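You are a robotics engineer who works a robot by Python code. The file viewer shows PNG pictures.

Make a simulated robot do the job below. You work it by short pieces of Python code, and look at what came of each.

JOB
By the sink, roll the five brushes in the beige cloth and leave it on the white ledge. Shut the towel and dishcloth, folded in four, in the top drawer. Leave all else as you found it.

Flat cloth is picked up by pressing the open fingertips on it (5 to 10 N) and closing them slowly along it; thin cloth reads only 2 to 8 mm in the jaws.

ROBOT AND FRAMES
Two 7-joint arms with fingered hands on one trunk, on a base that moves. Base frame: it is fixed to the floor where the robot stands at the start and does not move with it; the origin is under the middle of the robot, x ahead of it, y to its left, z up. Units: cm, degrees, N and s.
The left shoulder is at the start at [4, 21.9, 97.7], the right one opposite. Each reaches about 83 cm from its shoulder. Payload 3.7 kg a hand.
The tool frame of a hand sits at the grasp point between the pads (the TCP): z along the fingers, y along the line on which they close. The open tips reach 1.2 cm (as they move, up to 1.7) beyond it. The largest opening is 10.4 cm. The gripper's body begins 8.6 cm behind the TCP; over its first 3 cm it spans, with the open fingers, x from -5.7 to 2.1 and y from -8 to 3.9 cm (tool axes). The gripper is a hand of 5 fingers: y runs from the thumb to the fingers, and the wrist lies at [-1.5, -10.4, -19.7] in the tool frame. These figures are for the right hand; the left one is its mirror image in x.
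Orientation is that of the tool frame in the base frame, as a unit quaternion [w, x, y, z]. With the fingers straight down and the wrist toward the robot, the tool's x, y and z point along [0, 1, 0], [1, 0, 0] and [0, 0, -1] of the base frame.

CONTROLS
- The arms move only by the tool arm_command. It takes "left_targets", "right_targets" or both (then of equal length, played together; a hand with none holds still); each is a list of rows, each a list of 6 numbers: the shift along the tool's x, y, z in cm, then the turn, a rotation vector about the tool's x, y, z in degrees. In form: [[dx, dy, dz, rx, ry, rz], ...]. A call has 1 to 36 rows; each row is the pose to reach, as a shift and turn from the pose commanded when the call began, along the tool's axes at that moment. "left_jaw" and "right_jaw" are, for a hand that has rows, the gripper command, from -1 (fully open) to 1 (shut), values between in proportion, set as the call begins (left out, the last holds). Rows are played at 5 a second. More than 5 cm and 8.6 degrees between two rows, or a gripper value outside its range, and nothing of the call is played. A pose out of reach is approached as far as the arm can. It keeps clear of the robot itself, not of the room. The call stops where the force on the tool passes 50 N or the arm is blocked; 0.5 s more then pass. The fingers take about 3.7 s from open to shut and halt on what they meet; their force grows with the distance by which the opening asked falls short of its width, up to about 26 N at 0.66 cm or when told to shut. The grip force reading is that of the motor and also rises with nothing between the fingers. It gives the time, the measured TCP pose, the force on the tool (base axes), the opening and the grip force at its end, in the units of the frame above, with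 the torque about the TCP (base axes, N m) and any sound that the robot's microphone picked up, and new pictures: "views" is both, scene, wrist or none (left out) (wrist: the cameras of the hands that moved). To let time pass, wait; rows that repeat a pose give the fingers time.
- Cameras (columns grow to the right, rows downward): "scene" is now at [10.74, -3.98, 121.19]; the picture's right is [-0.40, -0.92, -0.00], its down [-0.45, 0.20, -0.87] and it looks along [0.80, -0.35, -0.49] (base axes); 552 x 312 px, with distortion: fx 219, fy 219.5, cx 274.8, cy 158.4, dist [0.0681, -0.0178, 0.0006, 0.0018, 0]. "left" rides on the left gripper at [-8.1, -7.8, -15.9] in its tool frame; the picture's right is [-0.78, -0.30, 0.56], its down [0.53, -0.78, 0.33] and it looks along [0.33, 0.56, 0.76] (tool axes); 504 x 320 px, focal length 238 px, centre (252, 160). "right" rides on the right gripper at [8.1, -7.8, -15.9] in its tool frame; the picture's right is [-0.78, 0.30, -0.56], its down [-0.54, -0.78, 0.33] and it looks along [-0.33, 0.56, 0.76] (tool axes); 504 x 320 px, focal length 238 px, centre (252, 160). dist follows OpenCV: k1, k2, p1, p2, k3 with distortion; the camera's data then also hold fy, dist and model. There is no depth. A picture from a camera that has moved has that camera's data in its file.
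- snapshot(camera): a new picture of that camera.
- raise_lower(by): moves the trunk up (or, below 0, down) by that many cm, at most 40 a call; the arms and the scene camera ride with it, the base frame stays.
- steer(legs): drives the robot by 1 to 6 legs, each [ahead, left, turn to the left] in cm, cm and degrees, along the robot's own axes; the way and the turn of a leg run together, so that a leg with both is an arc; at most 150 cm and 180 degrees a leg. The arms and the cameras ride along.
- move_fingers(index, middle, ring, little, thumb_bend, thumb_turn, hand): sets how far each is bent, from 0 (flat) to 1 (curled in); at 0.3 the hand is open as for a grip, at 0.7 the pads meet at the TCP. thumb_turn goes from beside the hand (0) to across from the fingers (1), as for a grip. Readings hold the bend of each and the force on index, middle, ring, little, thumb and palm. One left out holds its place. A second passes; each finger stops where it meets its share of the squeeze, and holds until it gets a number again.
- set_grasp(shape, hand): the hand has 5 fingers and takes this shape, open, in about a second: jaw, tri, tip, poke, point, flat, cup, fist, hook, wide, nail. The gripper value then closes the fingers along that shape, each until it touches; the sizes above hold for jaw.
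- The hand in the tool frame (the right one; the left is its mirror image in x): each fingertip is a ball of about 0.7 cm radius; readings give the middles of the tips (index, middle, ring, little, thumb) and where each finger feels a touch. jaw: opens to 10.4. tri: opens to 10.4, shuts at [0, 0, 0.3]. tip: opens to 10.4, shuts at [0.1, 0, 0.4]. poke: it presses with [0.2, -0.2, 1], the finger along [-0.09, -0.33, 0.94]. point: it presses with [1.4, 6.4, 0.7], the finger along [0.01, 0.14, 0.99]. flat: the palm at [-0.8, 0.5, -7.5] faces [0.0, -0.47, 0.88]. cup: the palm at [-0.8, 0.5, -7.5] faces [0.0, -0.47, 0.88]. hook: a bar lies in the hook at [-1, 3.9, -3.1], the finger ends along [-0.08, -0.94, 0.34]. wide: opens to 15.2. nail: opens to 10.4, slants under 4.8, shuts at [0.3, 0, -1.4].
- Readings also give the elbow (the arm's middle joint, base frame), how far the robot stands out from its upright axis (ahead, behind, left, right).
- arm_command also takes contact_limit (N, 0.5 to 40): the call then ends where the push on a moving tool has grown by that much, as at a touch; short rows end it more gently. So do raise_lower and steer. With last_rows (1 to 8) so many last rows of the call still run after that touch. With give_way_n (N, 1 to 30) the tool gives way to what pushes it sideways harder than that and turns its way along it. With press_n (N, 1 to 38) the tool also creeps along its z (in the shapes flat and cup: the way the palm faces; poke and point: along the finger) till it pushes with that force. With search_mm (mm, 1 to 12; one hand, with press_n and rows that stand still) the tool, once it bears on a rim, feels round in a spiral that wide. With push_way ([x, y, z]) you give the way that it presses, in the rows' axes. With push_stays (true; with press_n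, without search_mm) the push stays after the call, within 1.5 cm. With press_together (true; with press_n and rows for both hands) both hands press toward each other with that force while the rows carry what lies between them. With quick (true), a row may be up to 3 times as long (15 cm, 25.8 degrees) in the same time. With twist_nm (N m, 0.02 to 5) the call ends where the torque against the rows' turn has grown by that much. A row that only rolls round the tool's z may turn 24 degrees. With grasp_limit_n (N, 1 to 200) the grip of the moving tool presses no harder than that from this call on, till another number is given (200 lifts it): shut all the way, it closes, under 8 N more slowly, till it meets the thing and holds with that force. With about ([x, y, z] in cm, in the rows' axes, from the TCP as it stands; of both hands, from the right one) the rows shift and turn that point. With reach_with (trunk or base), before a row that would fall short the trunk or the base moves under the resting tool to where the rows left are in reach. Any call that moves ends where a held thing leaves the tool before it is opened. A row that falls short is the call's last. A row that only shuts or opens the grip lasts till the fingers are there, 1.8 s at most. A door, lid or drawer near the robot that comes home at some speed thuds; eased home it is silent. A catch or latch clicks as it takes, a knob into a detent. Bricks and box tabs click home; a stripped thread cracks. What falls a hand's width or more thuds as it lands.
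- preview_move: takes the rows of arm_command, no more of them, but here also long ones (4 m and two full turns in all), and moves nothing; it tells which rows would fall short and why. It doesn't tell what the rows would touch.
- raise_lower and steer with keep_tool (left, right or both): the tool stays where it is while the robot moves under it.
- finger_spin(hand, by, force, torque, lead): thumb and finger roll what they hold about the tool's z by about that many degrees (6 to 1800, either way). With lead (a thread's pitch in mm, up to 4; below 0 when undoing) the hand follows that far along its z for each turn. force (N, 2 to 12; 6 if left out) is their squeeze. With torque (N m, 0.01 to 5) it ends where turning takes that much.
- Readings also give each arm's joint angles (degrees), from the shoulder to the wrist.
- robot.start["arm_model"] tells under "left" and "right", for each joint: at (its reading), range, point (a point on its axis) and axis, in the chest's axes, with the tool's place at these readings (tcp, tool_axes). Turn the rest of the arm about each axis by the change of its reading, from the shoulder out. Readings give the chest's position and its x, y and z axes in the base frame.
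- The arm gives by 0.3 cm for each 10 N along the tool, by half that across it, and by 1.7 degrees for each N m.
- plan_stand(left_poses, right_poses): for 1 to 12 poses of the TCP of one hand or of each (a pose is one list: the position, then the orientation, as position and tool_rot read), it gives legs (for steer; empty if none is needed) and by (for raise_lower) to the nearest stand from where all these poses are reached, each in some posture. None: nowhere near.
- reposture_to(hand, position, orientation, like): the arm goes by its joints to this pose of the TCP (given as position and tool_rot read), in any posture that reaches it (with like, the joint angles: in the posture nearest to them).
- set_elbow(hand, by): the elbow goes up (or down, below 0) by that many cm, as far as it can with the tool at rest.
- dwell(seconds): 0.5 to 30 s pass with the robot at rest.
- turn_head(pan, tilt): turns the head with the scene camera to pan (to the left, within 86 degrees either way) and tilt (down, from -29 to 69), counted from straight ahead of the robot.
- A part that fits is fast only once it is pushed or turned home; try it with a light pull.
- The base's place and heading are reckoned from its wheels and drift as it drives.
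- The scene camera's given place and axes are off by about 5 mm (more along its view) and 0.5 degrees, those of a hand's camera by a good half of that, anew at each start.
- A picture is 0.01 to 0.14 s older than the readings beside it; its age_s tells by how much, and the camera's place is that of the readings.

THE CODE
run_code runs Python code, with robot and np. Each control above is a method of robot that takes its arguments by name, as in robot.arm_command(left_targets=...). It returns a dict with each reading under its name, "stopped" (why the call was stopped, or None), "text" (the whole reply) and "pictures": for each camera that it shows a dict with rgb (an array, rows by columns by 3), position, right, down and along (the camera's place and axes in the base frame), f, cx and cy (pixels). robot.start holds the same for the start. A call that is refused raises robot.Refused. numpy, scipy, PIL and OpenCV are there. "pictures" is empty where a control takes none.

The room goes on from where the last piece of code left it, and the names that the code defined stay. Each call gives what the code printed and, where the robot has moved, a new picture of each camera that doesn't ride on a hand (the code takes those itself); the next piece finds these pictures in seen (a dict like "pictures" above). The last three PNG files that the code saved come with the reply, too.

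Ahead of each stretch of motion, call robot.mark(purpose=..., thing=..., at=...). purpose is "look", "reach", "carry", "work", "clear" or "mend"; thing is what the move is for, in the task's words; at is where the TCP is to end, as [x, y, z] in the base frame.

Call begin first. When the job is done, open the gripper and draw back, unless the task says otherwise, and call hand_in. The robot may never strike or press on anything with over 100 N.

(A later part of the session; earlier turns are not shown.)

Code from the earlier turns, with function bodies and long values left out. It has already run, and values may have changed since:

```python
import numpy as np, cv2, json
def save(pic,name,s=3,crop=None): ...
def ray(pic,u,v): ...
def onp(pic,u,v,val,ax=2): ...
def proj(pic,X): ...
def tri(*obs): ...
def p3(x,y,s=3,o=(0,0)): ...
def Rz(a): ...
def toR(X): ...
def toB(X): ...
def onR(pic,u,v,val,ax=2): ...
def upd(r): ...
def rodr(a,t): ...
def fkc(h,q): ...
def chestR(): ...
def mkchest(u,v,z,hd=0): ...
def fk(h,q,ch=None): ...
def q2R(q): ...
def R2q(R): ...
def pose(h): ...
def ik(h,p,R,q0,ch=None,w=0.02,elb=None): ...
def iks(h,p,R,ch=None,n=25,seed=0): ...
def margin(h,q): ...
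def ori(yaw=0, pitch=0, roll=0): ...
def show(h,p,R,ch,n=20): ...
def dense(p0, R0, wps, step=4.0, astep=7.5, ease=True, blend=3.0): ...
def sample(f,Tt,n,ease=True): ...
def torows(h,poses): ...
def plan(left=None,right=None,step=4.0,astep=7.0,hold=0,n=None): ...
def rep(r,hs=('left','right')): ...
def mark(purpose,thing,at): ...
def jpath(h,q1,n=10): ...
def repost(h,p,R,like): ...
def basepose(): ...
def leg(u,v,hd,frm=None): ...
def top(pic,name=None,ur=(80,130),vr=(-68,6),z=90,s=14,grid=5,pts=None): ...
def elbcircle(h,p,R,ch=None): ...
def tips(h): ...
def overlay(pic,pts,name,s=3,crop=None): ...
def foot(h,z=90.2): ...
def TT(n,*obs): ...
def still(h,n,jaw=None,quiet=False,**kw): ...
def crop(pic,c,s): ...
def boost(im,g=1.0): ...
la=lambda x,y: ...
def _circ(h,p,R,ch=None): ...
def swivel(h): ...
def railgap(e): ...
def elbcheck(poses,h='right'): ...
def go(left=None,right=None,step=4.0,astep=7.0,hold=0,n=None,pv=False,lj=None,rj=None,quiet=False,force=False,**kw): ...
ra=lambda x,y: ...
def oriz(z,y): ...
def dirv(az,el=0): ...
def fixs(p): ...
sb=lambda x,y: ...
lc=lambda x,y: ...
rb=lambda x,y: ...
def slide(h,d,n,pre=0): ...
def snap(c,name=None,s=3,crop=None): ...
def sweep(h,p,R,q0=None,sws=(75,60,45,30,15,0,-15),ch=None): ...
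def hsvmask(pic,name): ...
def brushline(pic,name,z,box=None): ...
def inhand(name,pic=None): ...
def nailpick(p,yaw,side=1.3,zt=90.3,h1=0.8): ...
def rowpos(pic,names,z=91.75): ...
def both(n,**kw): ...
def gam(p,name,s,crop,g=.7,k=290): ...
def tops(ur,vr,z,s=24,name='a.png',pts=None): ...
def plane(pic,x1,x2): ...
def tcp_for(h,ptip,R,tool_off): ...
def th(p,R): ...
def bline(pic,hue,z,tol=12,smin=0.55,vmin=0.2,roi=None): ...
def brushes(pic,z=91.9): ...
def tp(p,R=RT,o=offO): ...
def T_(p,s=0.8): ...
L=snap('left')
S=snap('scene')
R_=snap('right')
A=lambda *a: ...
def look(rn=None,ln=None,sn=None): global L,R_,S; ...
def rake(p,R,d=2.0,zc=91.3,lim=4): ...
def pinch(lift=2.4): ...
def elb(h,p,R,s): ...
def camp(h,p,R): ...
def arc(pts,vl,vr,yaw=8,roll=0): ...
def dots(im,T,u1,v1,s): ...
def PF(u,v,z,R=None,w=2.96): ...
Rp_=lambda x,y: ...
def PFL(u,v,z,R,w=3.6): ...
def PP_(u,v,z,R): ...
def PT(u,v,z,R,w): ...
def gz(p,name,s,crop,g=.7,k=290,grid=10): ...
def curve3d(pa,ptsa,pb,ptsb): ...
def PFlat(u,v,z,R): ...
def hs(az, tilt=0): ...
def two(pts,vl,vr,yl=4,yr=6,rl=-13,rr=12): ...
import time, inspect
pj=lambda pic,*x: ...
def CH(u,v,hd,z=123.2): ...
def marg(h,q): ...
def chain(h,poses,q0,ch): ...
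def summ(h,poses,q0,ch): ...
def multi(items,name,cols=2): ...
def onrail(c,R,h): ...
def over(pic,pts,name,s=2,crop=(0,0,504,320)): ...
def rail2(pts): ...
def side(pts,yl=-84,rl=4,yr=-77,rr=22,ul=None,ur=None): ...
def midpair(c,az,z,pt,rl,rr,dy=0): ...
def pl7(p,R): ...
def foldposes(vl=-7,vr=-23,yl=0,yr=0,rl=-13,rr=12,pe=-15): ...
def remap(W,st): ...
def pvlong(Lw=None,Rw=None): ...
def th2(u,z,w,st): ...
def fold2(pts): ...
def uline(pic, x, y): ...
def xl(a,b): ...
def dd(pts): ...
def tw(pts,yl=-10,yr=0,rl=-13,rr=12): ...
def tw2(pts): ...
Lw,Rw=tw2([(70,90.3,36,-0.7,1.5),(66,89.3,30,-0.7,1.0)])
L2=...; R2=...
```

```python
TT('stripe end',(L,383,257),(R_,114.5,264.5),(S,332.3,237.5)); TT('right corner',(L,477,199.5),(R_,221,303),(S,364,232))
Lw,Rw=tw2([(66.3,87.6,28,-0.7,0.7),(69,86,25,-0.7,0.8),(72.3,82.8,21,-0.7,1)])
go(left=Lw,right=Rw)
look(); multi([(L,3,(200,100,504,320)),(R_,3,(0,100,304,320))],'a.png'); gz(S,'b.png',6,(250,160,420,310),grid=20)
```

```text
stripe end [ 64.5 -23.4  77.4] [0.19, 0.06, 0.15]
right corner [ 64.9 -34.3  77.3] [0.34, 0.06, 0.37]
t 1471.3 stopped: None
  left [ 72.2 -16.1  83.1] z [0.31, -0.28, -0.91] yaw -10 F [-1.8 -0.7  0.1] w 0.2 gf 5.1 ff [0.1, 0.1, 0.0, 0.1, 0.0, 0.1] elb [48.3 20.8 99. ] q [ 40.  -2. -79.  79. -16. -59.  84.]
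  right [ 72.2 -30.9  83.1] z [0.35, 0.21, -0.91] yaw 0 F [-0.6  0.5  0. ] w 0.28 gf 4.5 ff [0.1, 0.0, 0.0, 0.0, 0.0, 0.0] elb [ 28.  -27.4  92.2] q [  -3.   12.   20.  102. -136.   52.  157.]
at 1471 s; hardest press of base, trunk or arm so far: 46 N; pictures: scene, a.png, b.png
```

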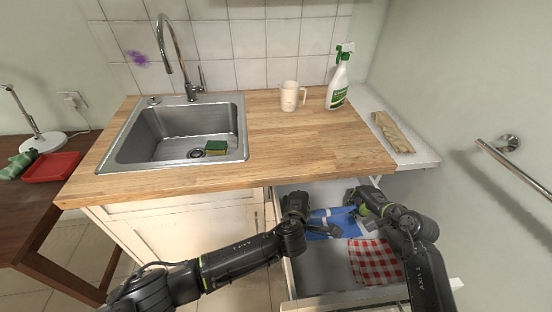

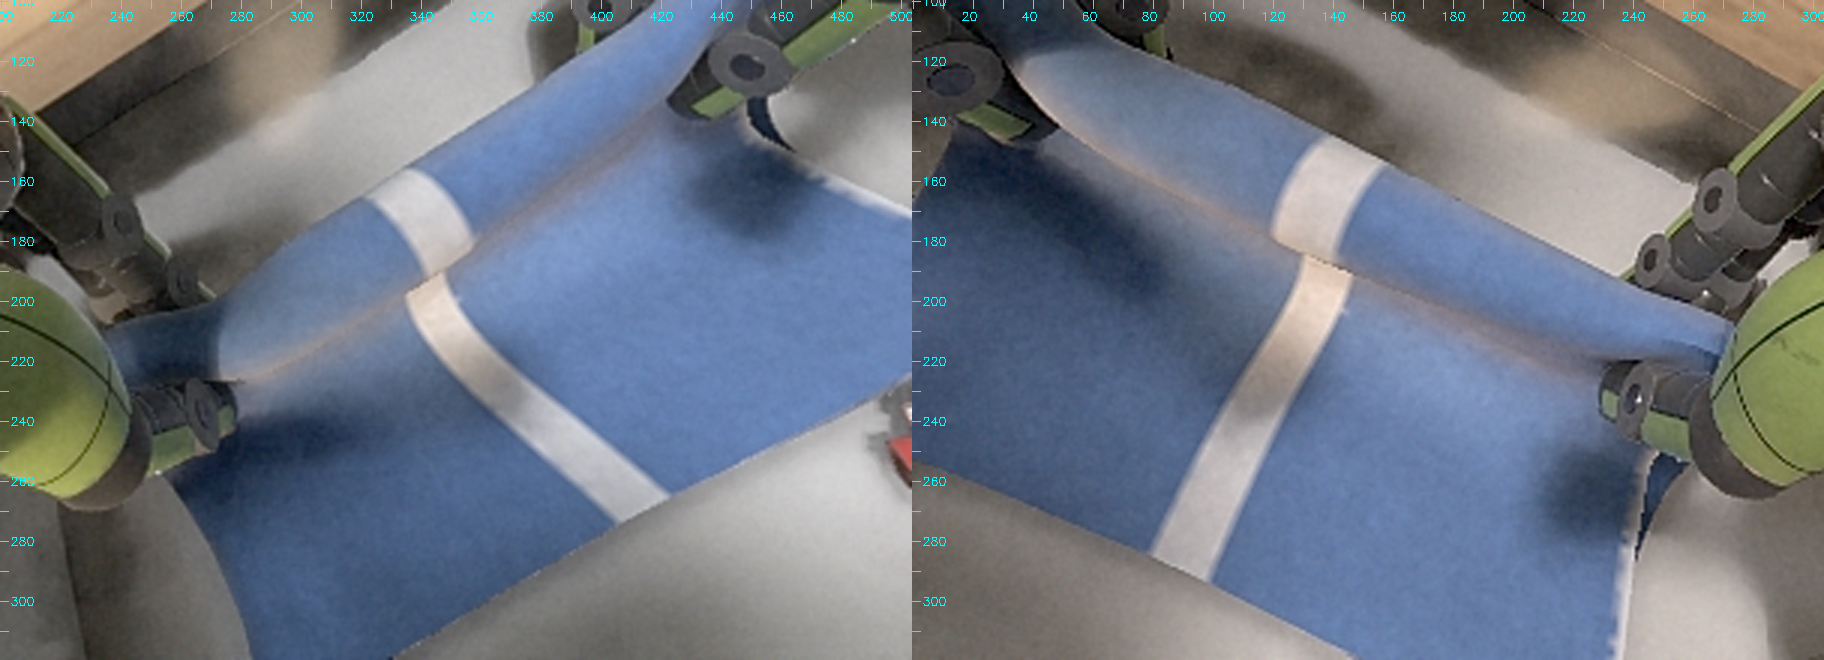

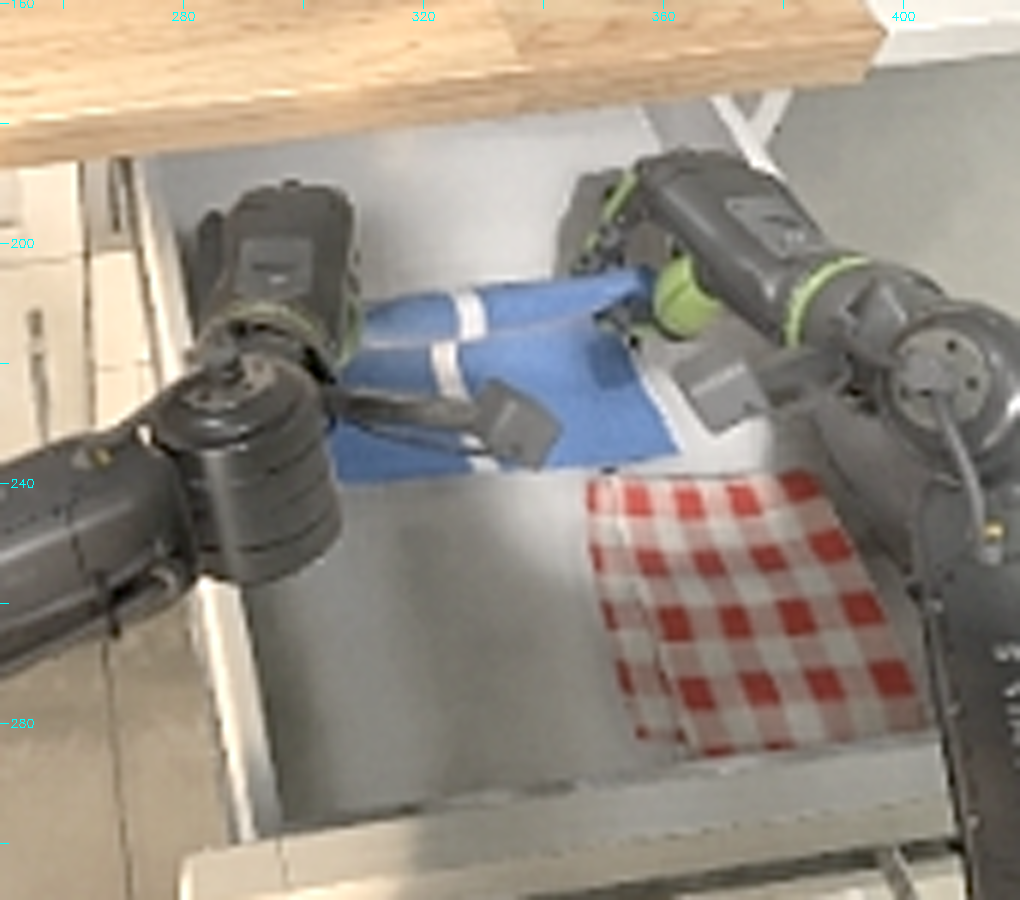

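```python
TT('stripe end',(L,414.5,269),(R_,89,289),(S,330.5,238))
Lw,Rw=tw2([(74.7,80.2,19,-0.7,0.8),(75.8,78.6,18,-0.7,0.6)])
go(left=Lw,right=Rw,contact_limit=5)
mark('clear','towel',A(72,-31,92))
r=upd(robot.arm_command(left_targets=[[0]*6]*2,right_targets=[[0]*6]*2,left_jaw=0.45,right_jaw=0.45)); rep(r,['left','right'])
print(np.round(tips('left'),1)[[0,1,4]],np.round(tips('right'),1)[[0,1,4]])
look(); multi([(L,3,(200,60,504,320)),(R_,3,(0,60,304,320))],'a.png'); gz(S,'b.png',6,(250,160,420,310),grid=20)
```

```text
stripe end [ 65.1 -23.3  76.1] [0.2, 0.02, 0.2]
t 1474.1 stopped: None
  left [ 75.7 -16.   79. ] z [0.25, -0.27, -0.93] yaw -10 F [-2.7 -1.4  2.7] w 0.22 gf 10.6 ff [0.0, 0.1, 0.0, 0.0, 0.1, 0.0] elb [ 50.3  18.9 101.4] q [ 46.  -5. -85.  63.  -9. -49.  90.]
  right [ 75.7 -30.9  79. ] z [0.3, 0.2, -0.93] yaw 0 F [-1.3  1.5  2.4] w 0.26 gf 8.5 ff [0.0, 0.1, 0.0, 0.1, 0.0, 0.0] elb [ 31.9 -27.2  92.5] q [   4.   12.   17.   89. -138.   49.  154.]
t 1475.2 stopped: None
  left [ 75.7 -16.   78.9] z [0.25, -0.27, -0.93] yaw -10 F [-1.7 -0.6  1.6] w 3.1 gf 1.0 ff [0.0, 0.0, 0.1, 0.0, 0.1, 0.1] elb [ 50.3  18.9 101.4] q [ 46.  -5. -85.  63.  -9. -49.  90.]
  right [ 75.7 -30.9  79. ] z [0.3, 0.2, -0.93] yaw 0 F [-0.3 -0.   1.5] w 3.06 gf 0.1 ff [0.0, 0.0, 0.0, 0.0, 0.0, 0.0] elb [ 31.9 -27.2  92.5] q [   4.   12.   17.   89. -138.   49.  154.]
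[[ 77.6 -17.3  79.5]
 [ 78.1 -15.7  79. ]
 [ 73.7 -15.7  77.9]] [[ 77.8 -30.   79.4]
 [ 77.9 -31.7  79.1]
 [ 73.7 -30.8  78. ]]
at 1475 s; hardest press of base, trunk or arm so far: 46 N; pictures: scene, a.png, b.png
```

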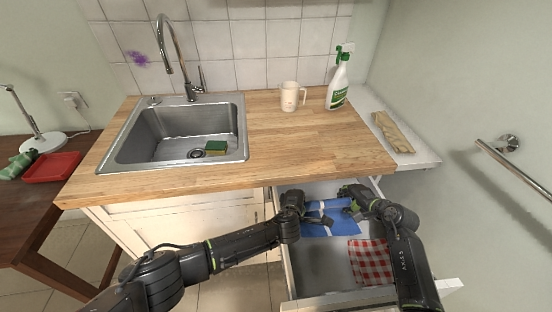

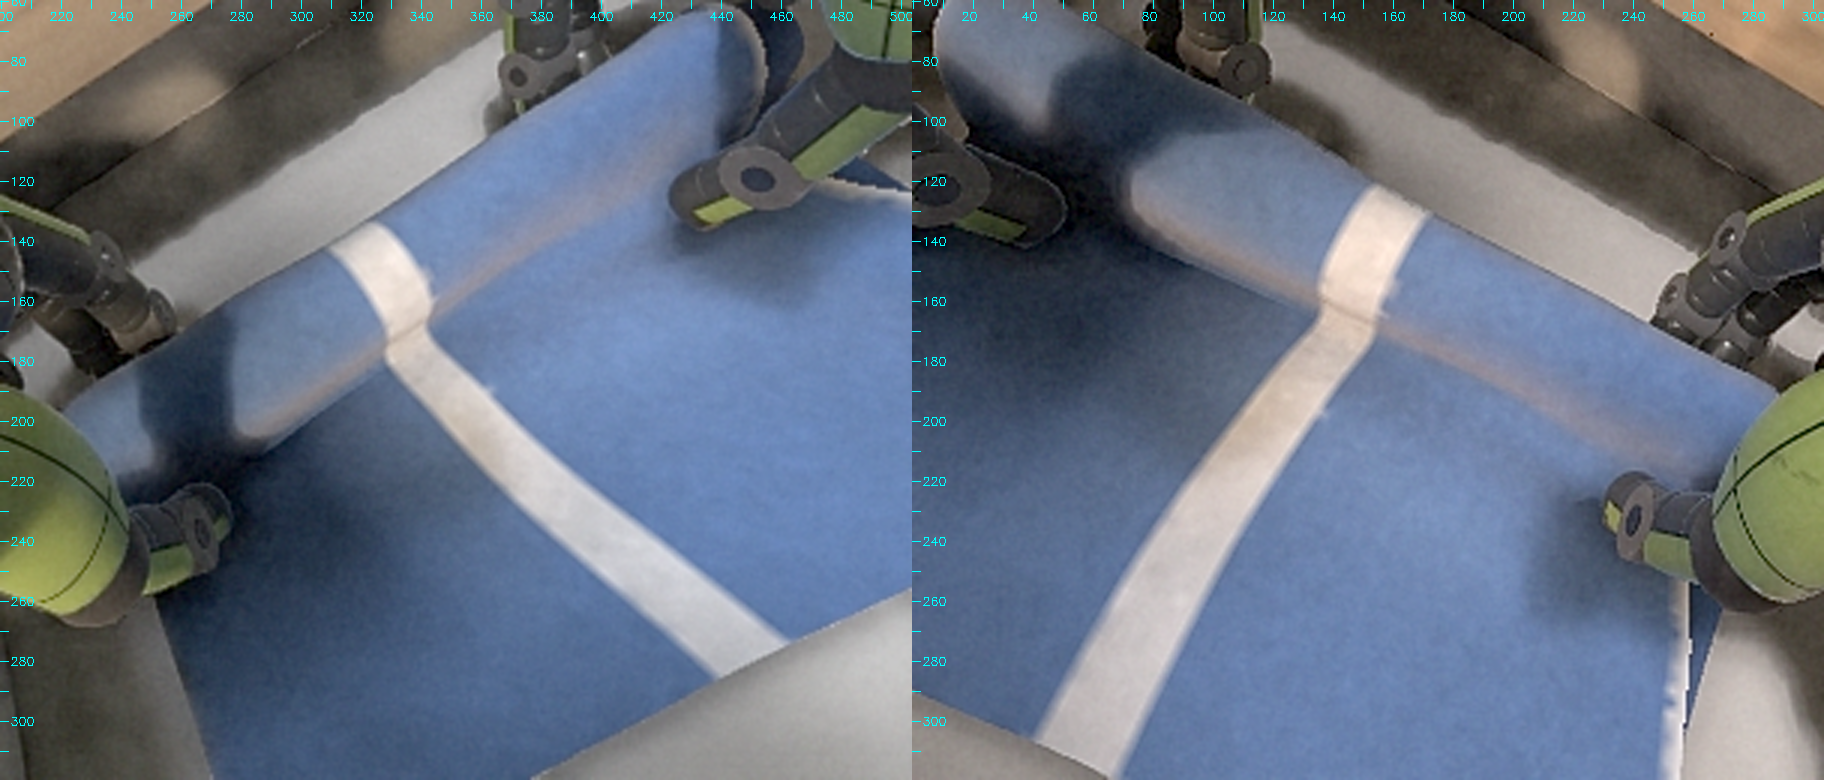

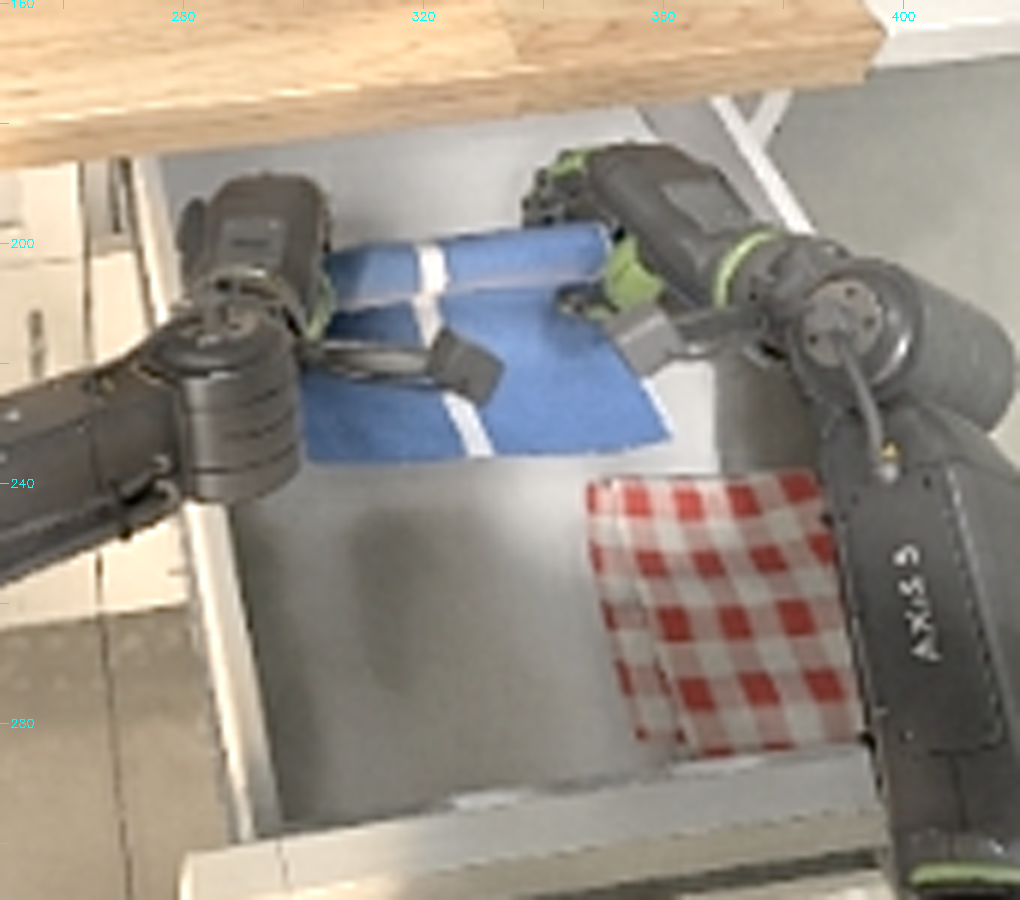

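```python
def fw(pts):
    Lw=[];Rw=[]
    for u,z,pt,st in pts:
        a=ori(-10,pt,-13); b=ori(0,pt,12); off=A(0,2.25,0.4)
        Lw.append((A(u,-16.5,z)-a@off,a,st)); Rw.append((A(u,-30.85,z)-b@off,b,st))
    return Lw,Rw
Lw,Rw=fw([(78.4,80.6,21,0.7),(78.4,83,26,0.9),(77.2,86.5,30,1.5),(72,93,28,2.5)])
go(left=Lw,right=Rw,contact_limit=6)
look(); multi([(L,3,(200,100,504,320)),(R_,3,(0,100,304,320))],'a.png'); gz(S,'b.png',6,(250,160,420,310),grid=20); tops((48,90),(-44,-6),77.5,13,'c.png')
```

```text
t 1479.6 stopped: stopped in row 9 (left hand): the held thing left the tool; the commanded pose is now the measured one
  left [ 73.7 -16.   87.3] z [0.44, -0.31, -0.84] yaw -10 F [-1.9  0.   0. ] w 2.9 gf 0.0 ff [0.0, 0.1, 0.0, 0.1, 0.1, 0.0] elb [ 50.8  21.9 101.2] q [ 46.   0. -86.  83. -20. -62.  93.]
  right [ 73.6 -31.   87.4] z [0.48, 0.21, -0.85] yaw 0 F [-0.2 -0.4  0.8] w 2.92 gf 0.1 ff [0.0, 0.0, 0.1, 0.1, 0.0, 0.0] elb [ 27.9 -27.3  92.2] q [  -3.   12.   22.  106. -132.   48.  154.]
at 1480 s; hardest press of base, trunk or arm so far: 46 N; pictures: scene, a.png, b.png, c.png
```

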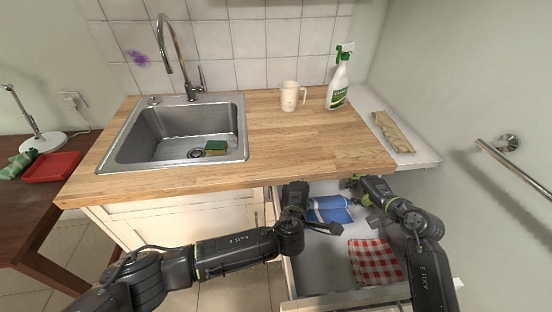

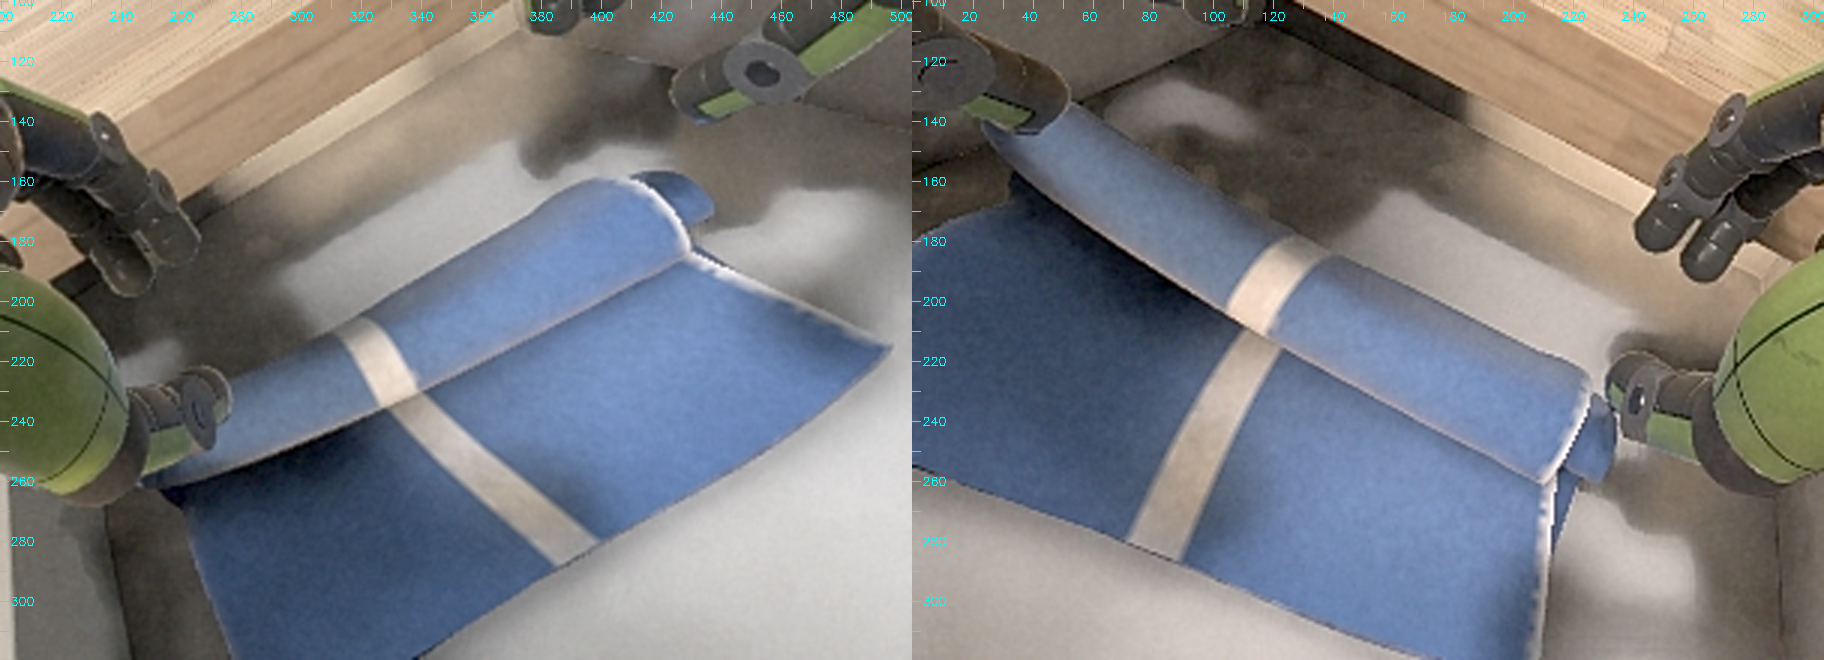

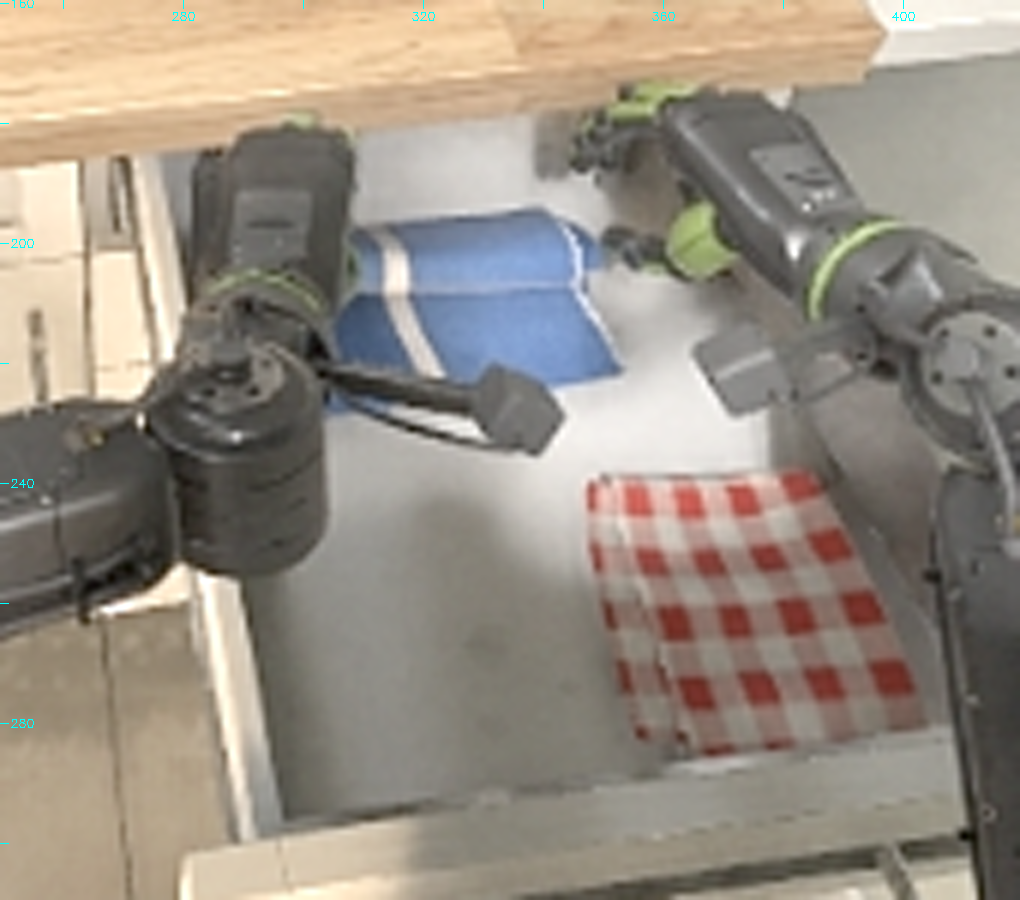

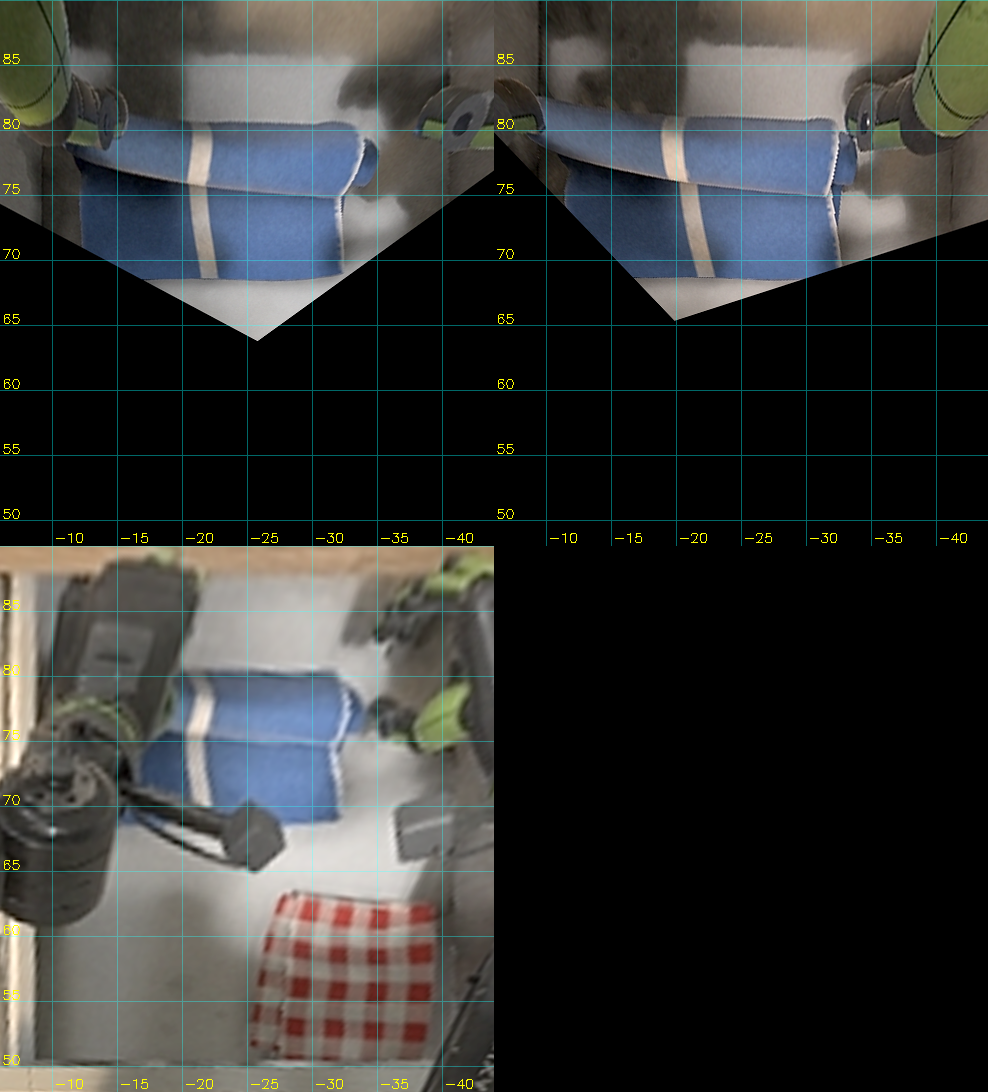

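```python
TT('tube near edge',(L,333,233),(R_,111.5,212),(S,316,208.5))
TT('tube top/far',(L,319,208),(R_,129,181.5),(S,314,197.5))
TT('free edge',(L,392,284),(R_,80.5,283))
TT('right hem at tube',(L,429.5,184),(R_,210,260),(S,346,207.5))
TT('right corner',(L,497,215),(S,353,222))
gz(L,'a.png',6,(230,140,450,300),g=0.55,k=320); gz(R_,'b.png',5,(0,120,260,300),g=0.55,k=320)
```

```text
tube near edge [ 74.8 -20.8  78.6] [0.04, 0.04, 0.02]
tube top/far [ 77.7 -20.9  80.3] [0.53, 0.31, 0.47]
free edge [ 69.1 -22.2  76.9] [0.04, 0.04]
right hem at tube [ 73.7 -31.1  79. ] [0.06, 0.11, 0.06]
right corner [ 67.9 -30.9  79.6] [0.05, 0.05]
at 1480 s; hardest press of base, trunk or arm so far: 46 N; pictures: a.png, b.png
```

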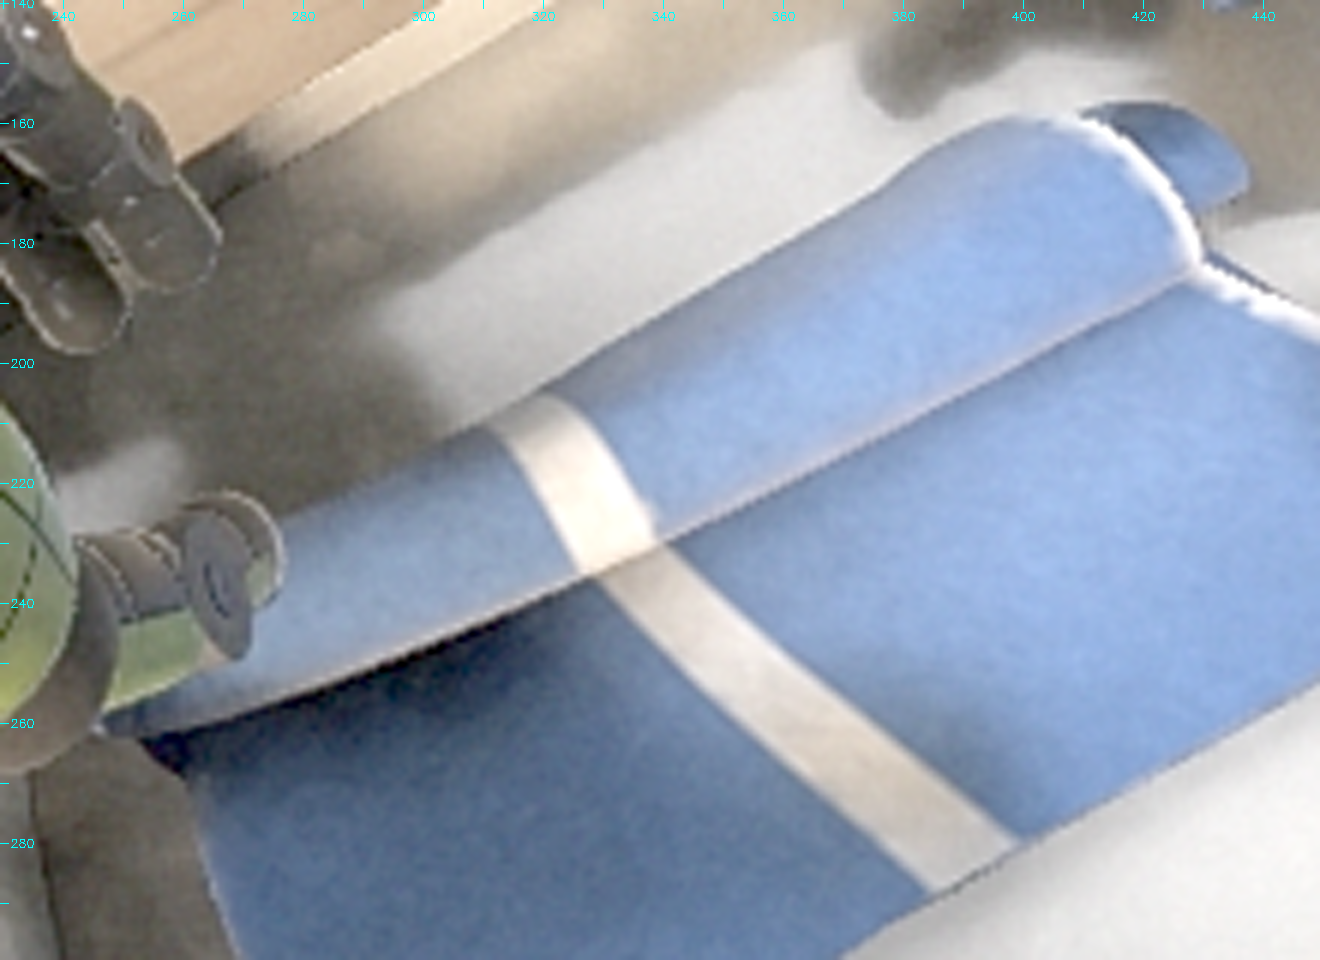

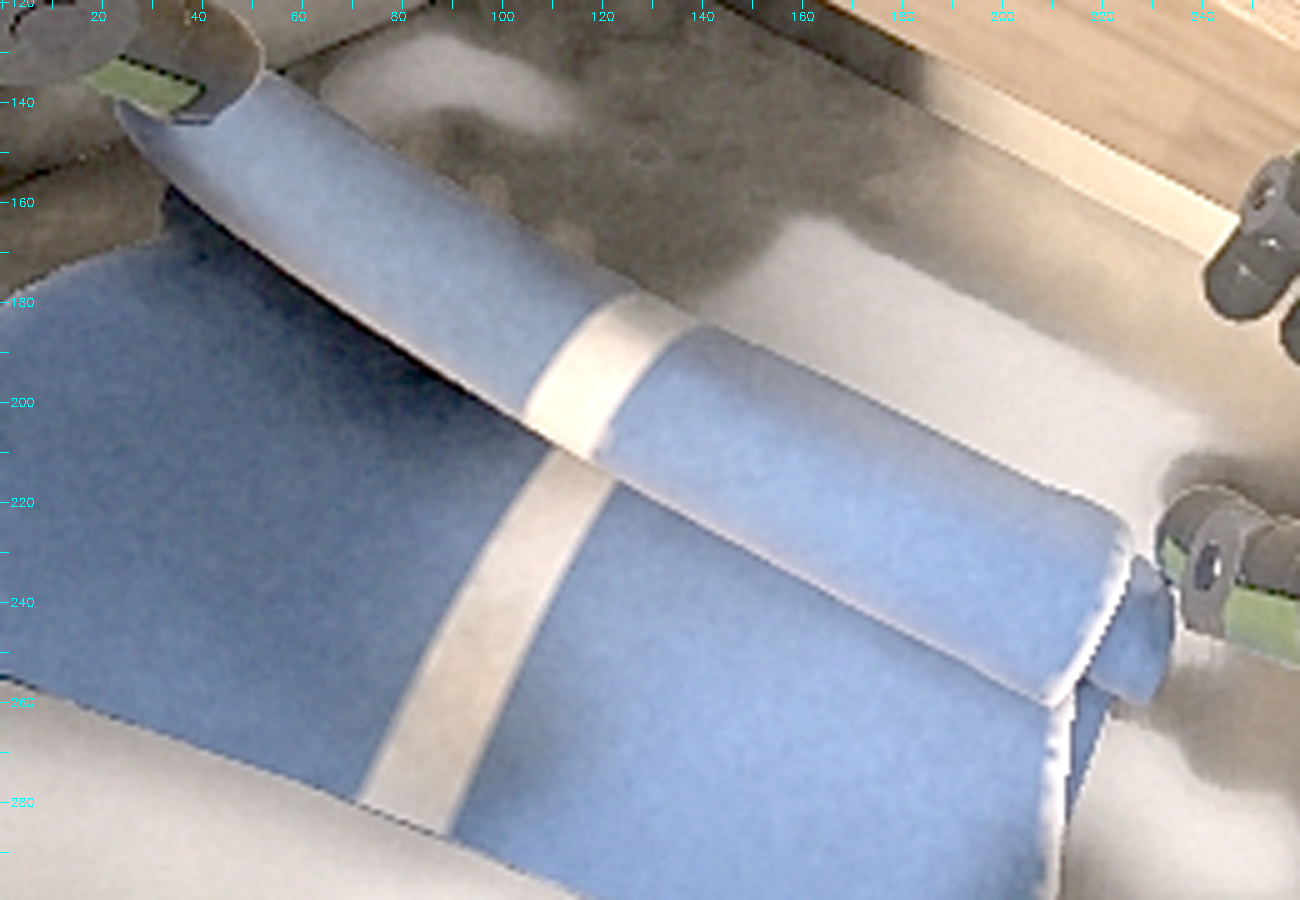

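```python
def fw(pts,vl=-14.9,vr=-29.3,y=1.0):
    Lw=[];Rw=[]
    for u,z,pt,st in pts:
        a=ori(-10,pt,-13); b=ori(0,pt,13); off=A(0,y,0.4)
        Lw.append((A(u,vl,z)-a@off,a,st)); Rw.append((A(u,vr,z)-b@off,b,st))
    return Lw,Rw
L1,R1=fw([(71.6,84,21,1.5),(71.6,79.4,18,1.0)])
L2,R2=fw([(73.6,79.4,19,0.6),(75.8,80.4,22,0.6),(77.8,80.5,26,0.6),(79.0,79.9,28,0.6)])
for a,b in zip(L1+L2,R1+R2): print(np.round(np.linalg.norm(camp('left',*a[:2])-camp('right',*b[:2])),1),end=' ')
print(pvlong(L1+L2,R1+R2).split('\n')[0])
mark('mend','towel',R2[-1][0])
go(left=L1,right=R1,lj=0.88,rj=0.88,contact_limit=5)
print(np.round(tips('left'),1)[[0,1,4]],np.round(tips('right'),1)[[0,1,4]])
look(); multi([(L,3,(200,60,504,320)),(R_,3,(0,60,304,320))],'a.png')
```

```text
8.6 8.4 8.5 8.6 8.7 8.8 every row is in reach
t 1483.8 stopped: None
  left [ 70.6 -14.6  79.5] z [0.26, -0.27, -0.93] yaw -10 F [-2.2  0.5  0.4] w 0.8 gf 0.1 ff [0.0, 0.1, 0.0, 0.0, 0.0, 0.1] elb [48.9 22.2 99.3] q [ 41.   1. -86.  78. -13. -58.  91.]
  right [ 70.5 -29.4  79.5] z [0.3, 0.22, -0.93] yaw 0 F [-0.1 -0.6  0.6] w 0.76 gf 0.1 ff [0.0, 0.1, 0.1, 0.1, 0.0, 0.0] elb [ 26.8 -26.3  91.9] q [  -5.   10.   19.  100. -137.   50.  156.]
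[[ 71.3 -15.8  79.7]
 [ 71.9 -14.   79.4]
 [ 69.6 -14.5  78.9]] [[ 71.6 -28.5  79.6]
 [ 71.7 -30.2  79.2]
 [ 69.6 -29.3  78.9]]
at 1484 s; hardest press of base, trunk or arm so far: 46 N; pictures: scene, a.png
```

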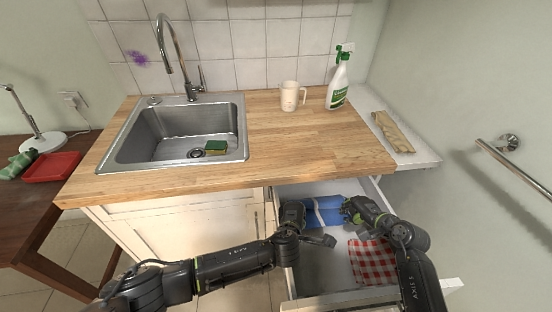

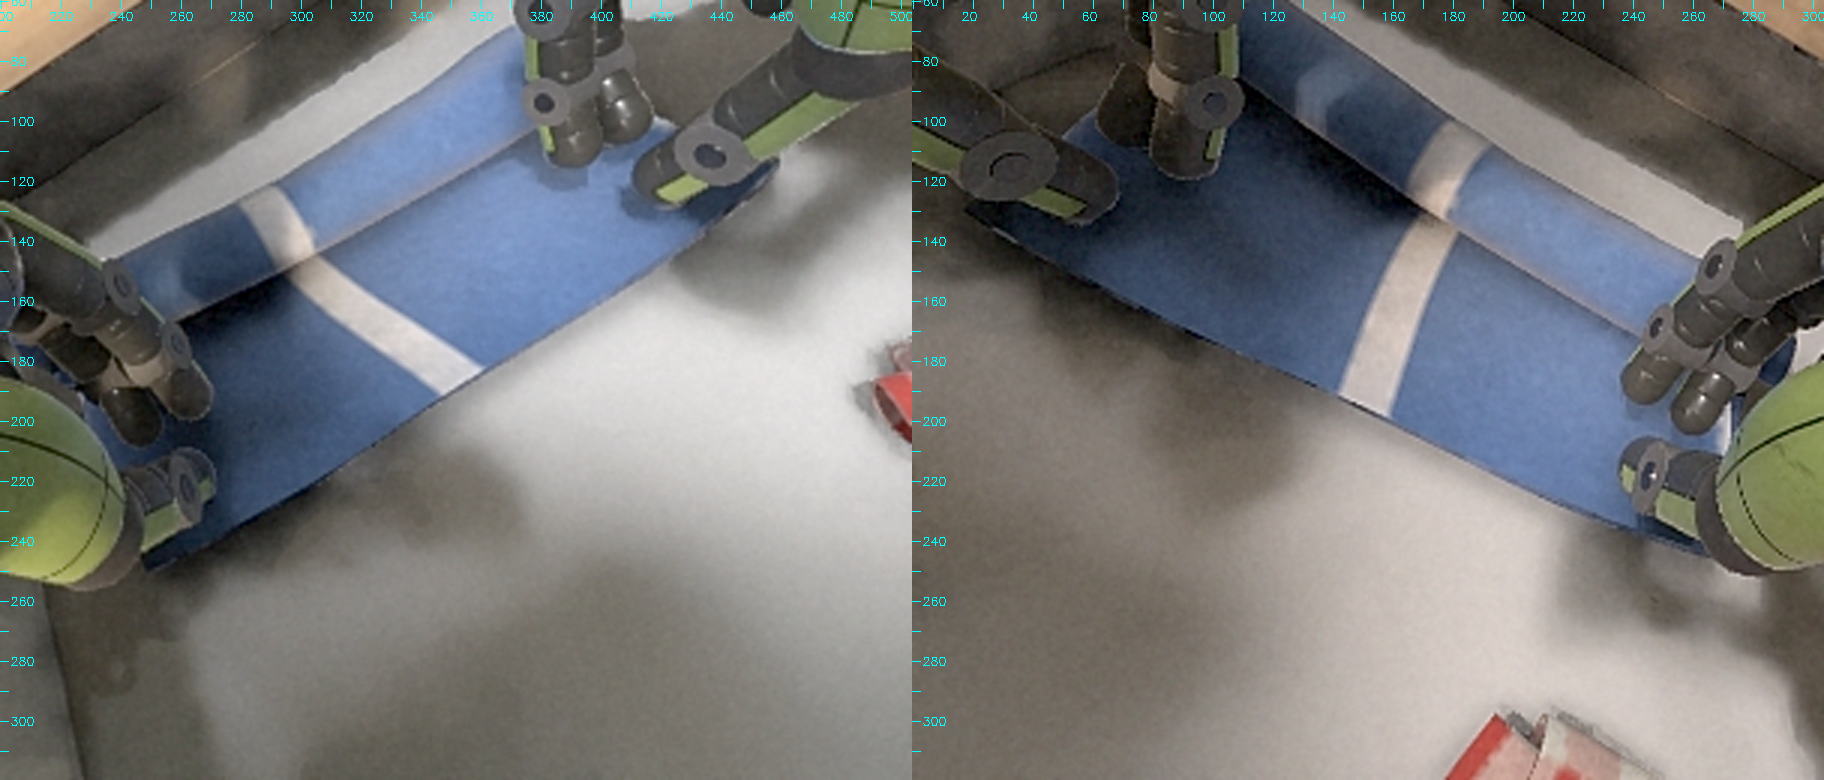

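```python
go(left=L2,right=R2,contact_limit=5)
look(); multi([(L,3,(200,60,504,320)),(R_,3,(0,60,304,320))],'a.png'); gz(S,'b.png',6,(250,160,420,310),grid=20)
```

```text
t 1487.5 stopped: None
  left [ 78.  -14.6  79.7] z [0.4, -0.3, -0.86] yaw -10 F [-2.1 -0.1  0.4] w 0.8 gf 0.0 ff [0.0, 0.0, 0.0, 0.1, 0.0, 0.0] elb [ 49.7  20.2 100.4] q [ 44.  -3. -85.  62. -25. -46.  99.]
  right [ 77.9 -29.4  79.7] z [0.45, 0.22, -0.86] yaw 0 F [-0.8 -0.8  0.6] w 0.76 gf 0.1 ff [0.0, 0.1, 0.0, 0.1, 0.0, 0.0] elb [ 31.7 -26.2  92.1] q [   4.   10.   17.   86. -128.   38.  143.]
at 1487 s; hardest press of base, trunk or arm so far: 46 N; pictures: scene, a.png, b.png
```

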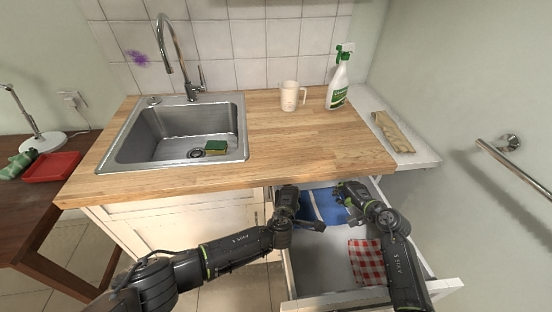

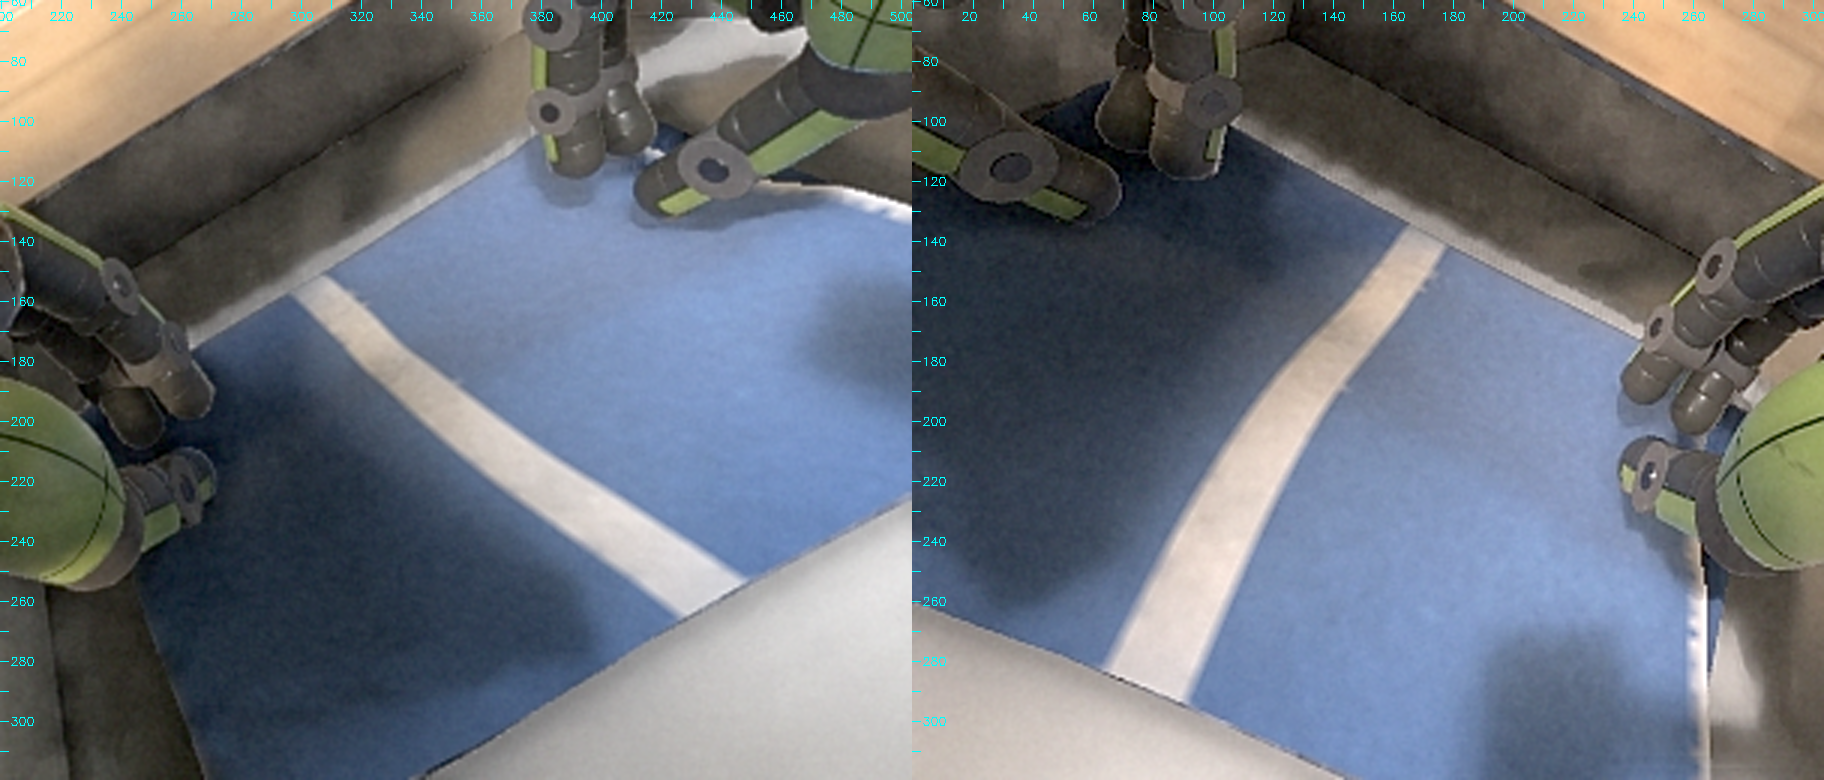

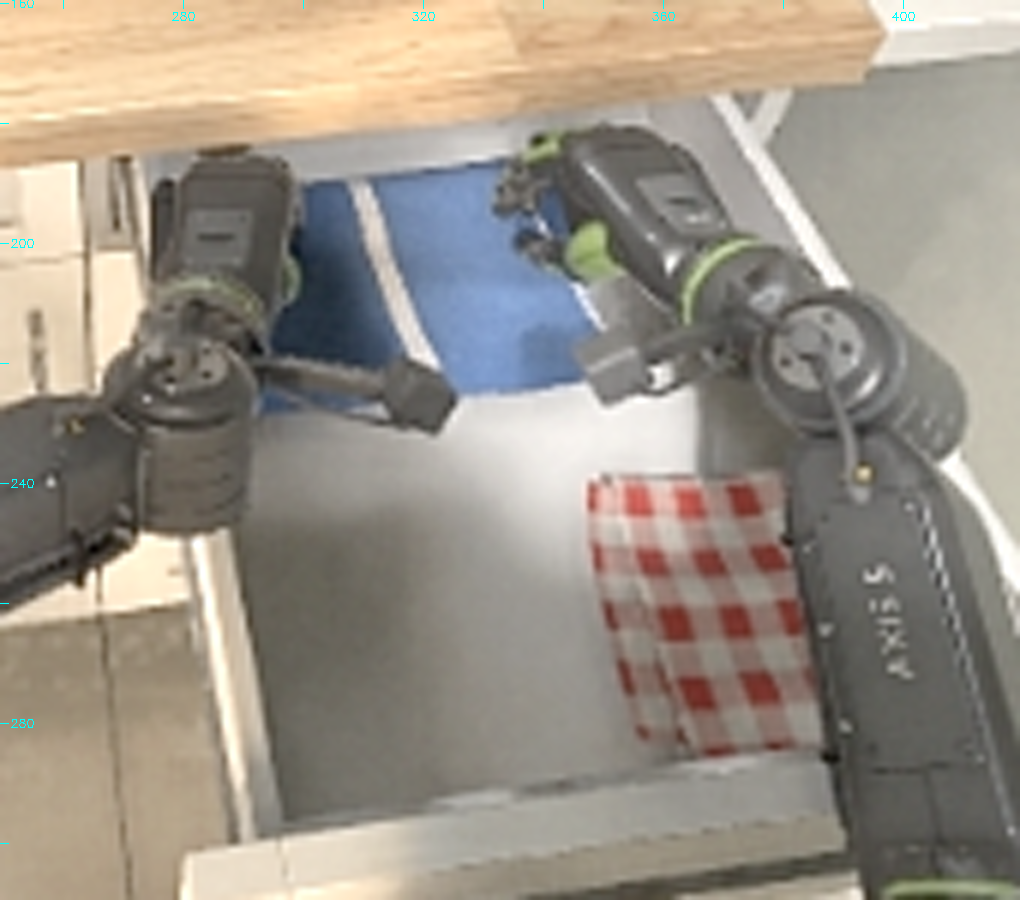

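```python
mark('clear','towel',A(66,-29,89))
L3,R3=fw([(78,82,28,0.8),(74,86,29,2),(67,89,34,2.5)])
go(left=L3,right=R3)
look(); multi([(L,4,(230,130,470,320)),(R_,4,(30,130,270,320))],'a.png'); gz(S,'b.png',6,(250,160,420,310),grid=20); tops((48,90),(-44,-6),77.5,13,'c.png')
```

```text
t 1490.0 stopped: None
  left [ 65.9 -14.5  88.7] z [0.5, -0.32, -0.81] yaw -10 F [-1.7  0.4 -0.2] w 0.8 gf 0.1 ff [0.0, 0.0, 0.0, 0.0, 0.0, 0.0] elb [47.9 24.1 98.5] q [ 39.   4. -90.  98. -31. -73.  93.]
  right [ 65.9 -29.4  88.8] z [0.54, 0.22, -0.81] yaw 0 F [-0.4 -0.6  0.7] w 0.76 gf 0.0 ff [0.1, 0.0, 0.0, 0.0, 0.0, 0.0] elb [ 19.4 -25.8  93. ] q [ -19.    9.   25.  119. -122.   43.  149.]
at 1490 s; hardest press of base, trunk or arm so far: 46 N; pictures: scene, a.png, b.png, c.png
```

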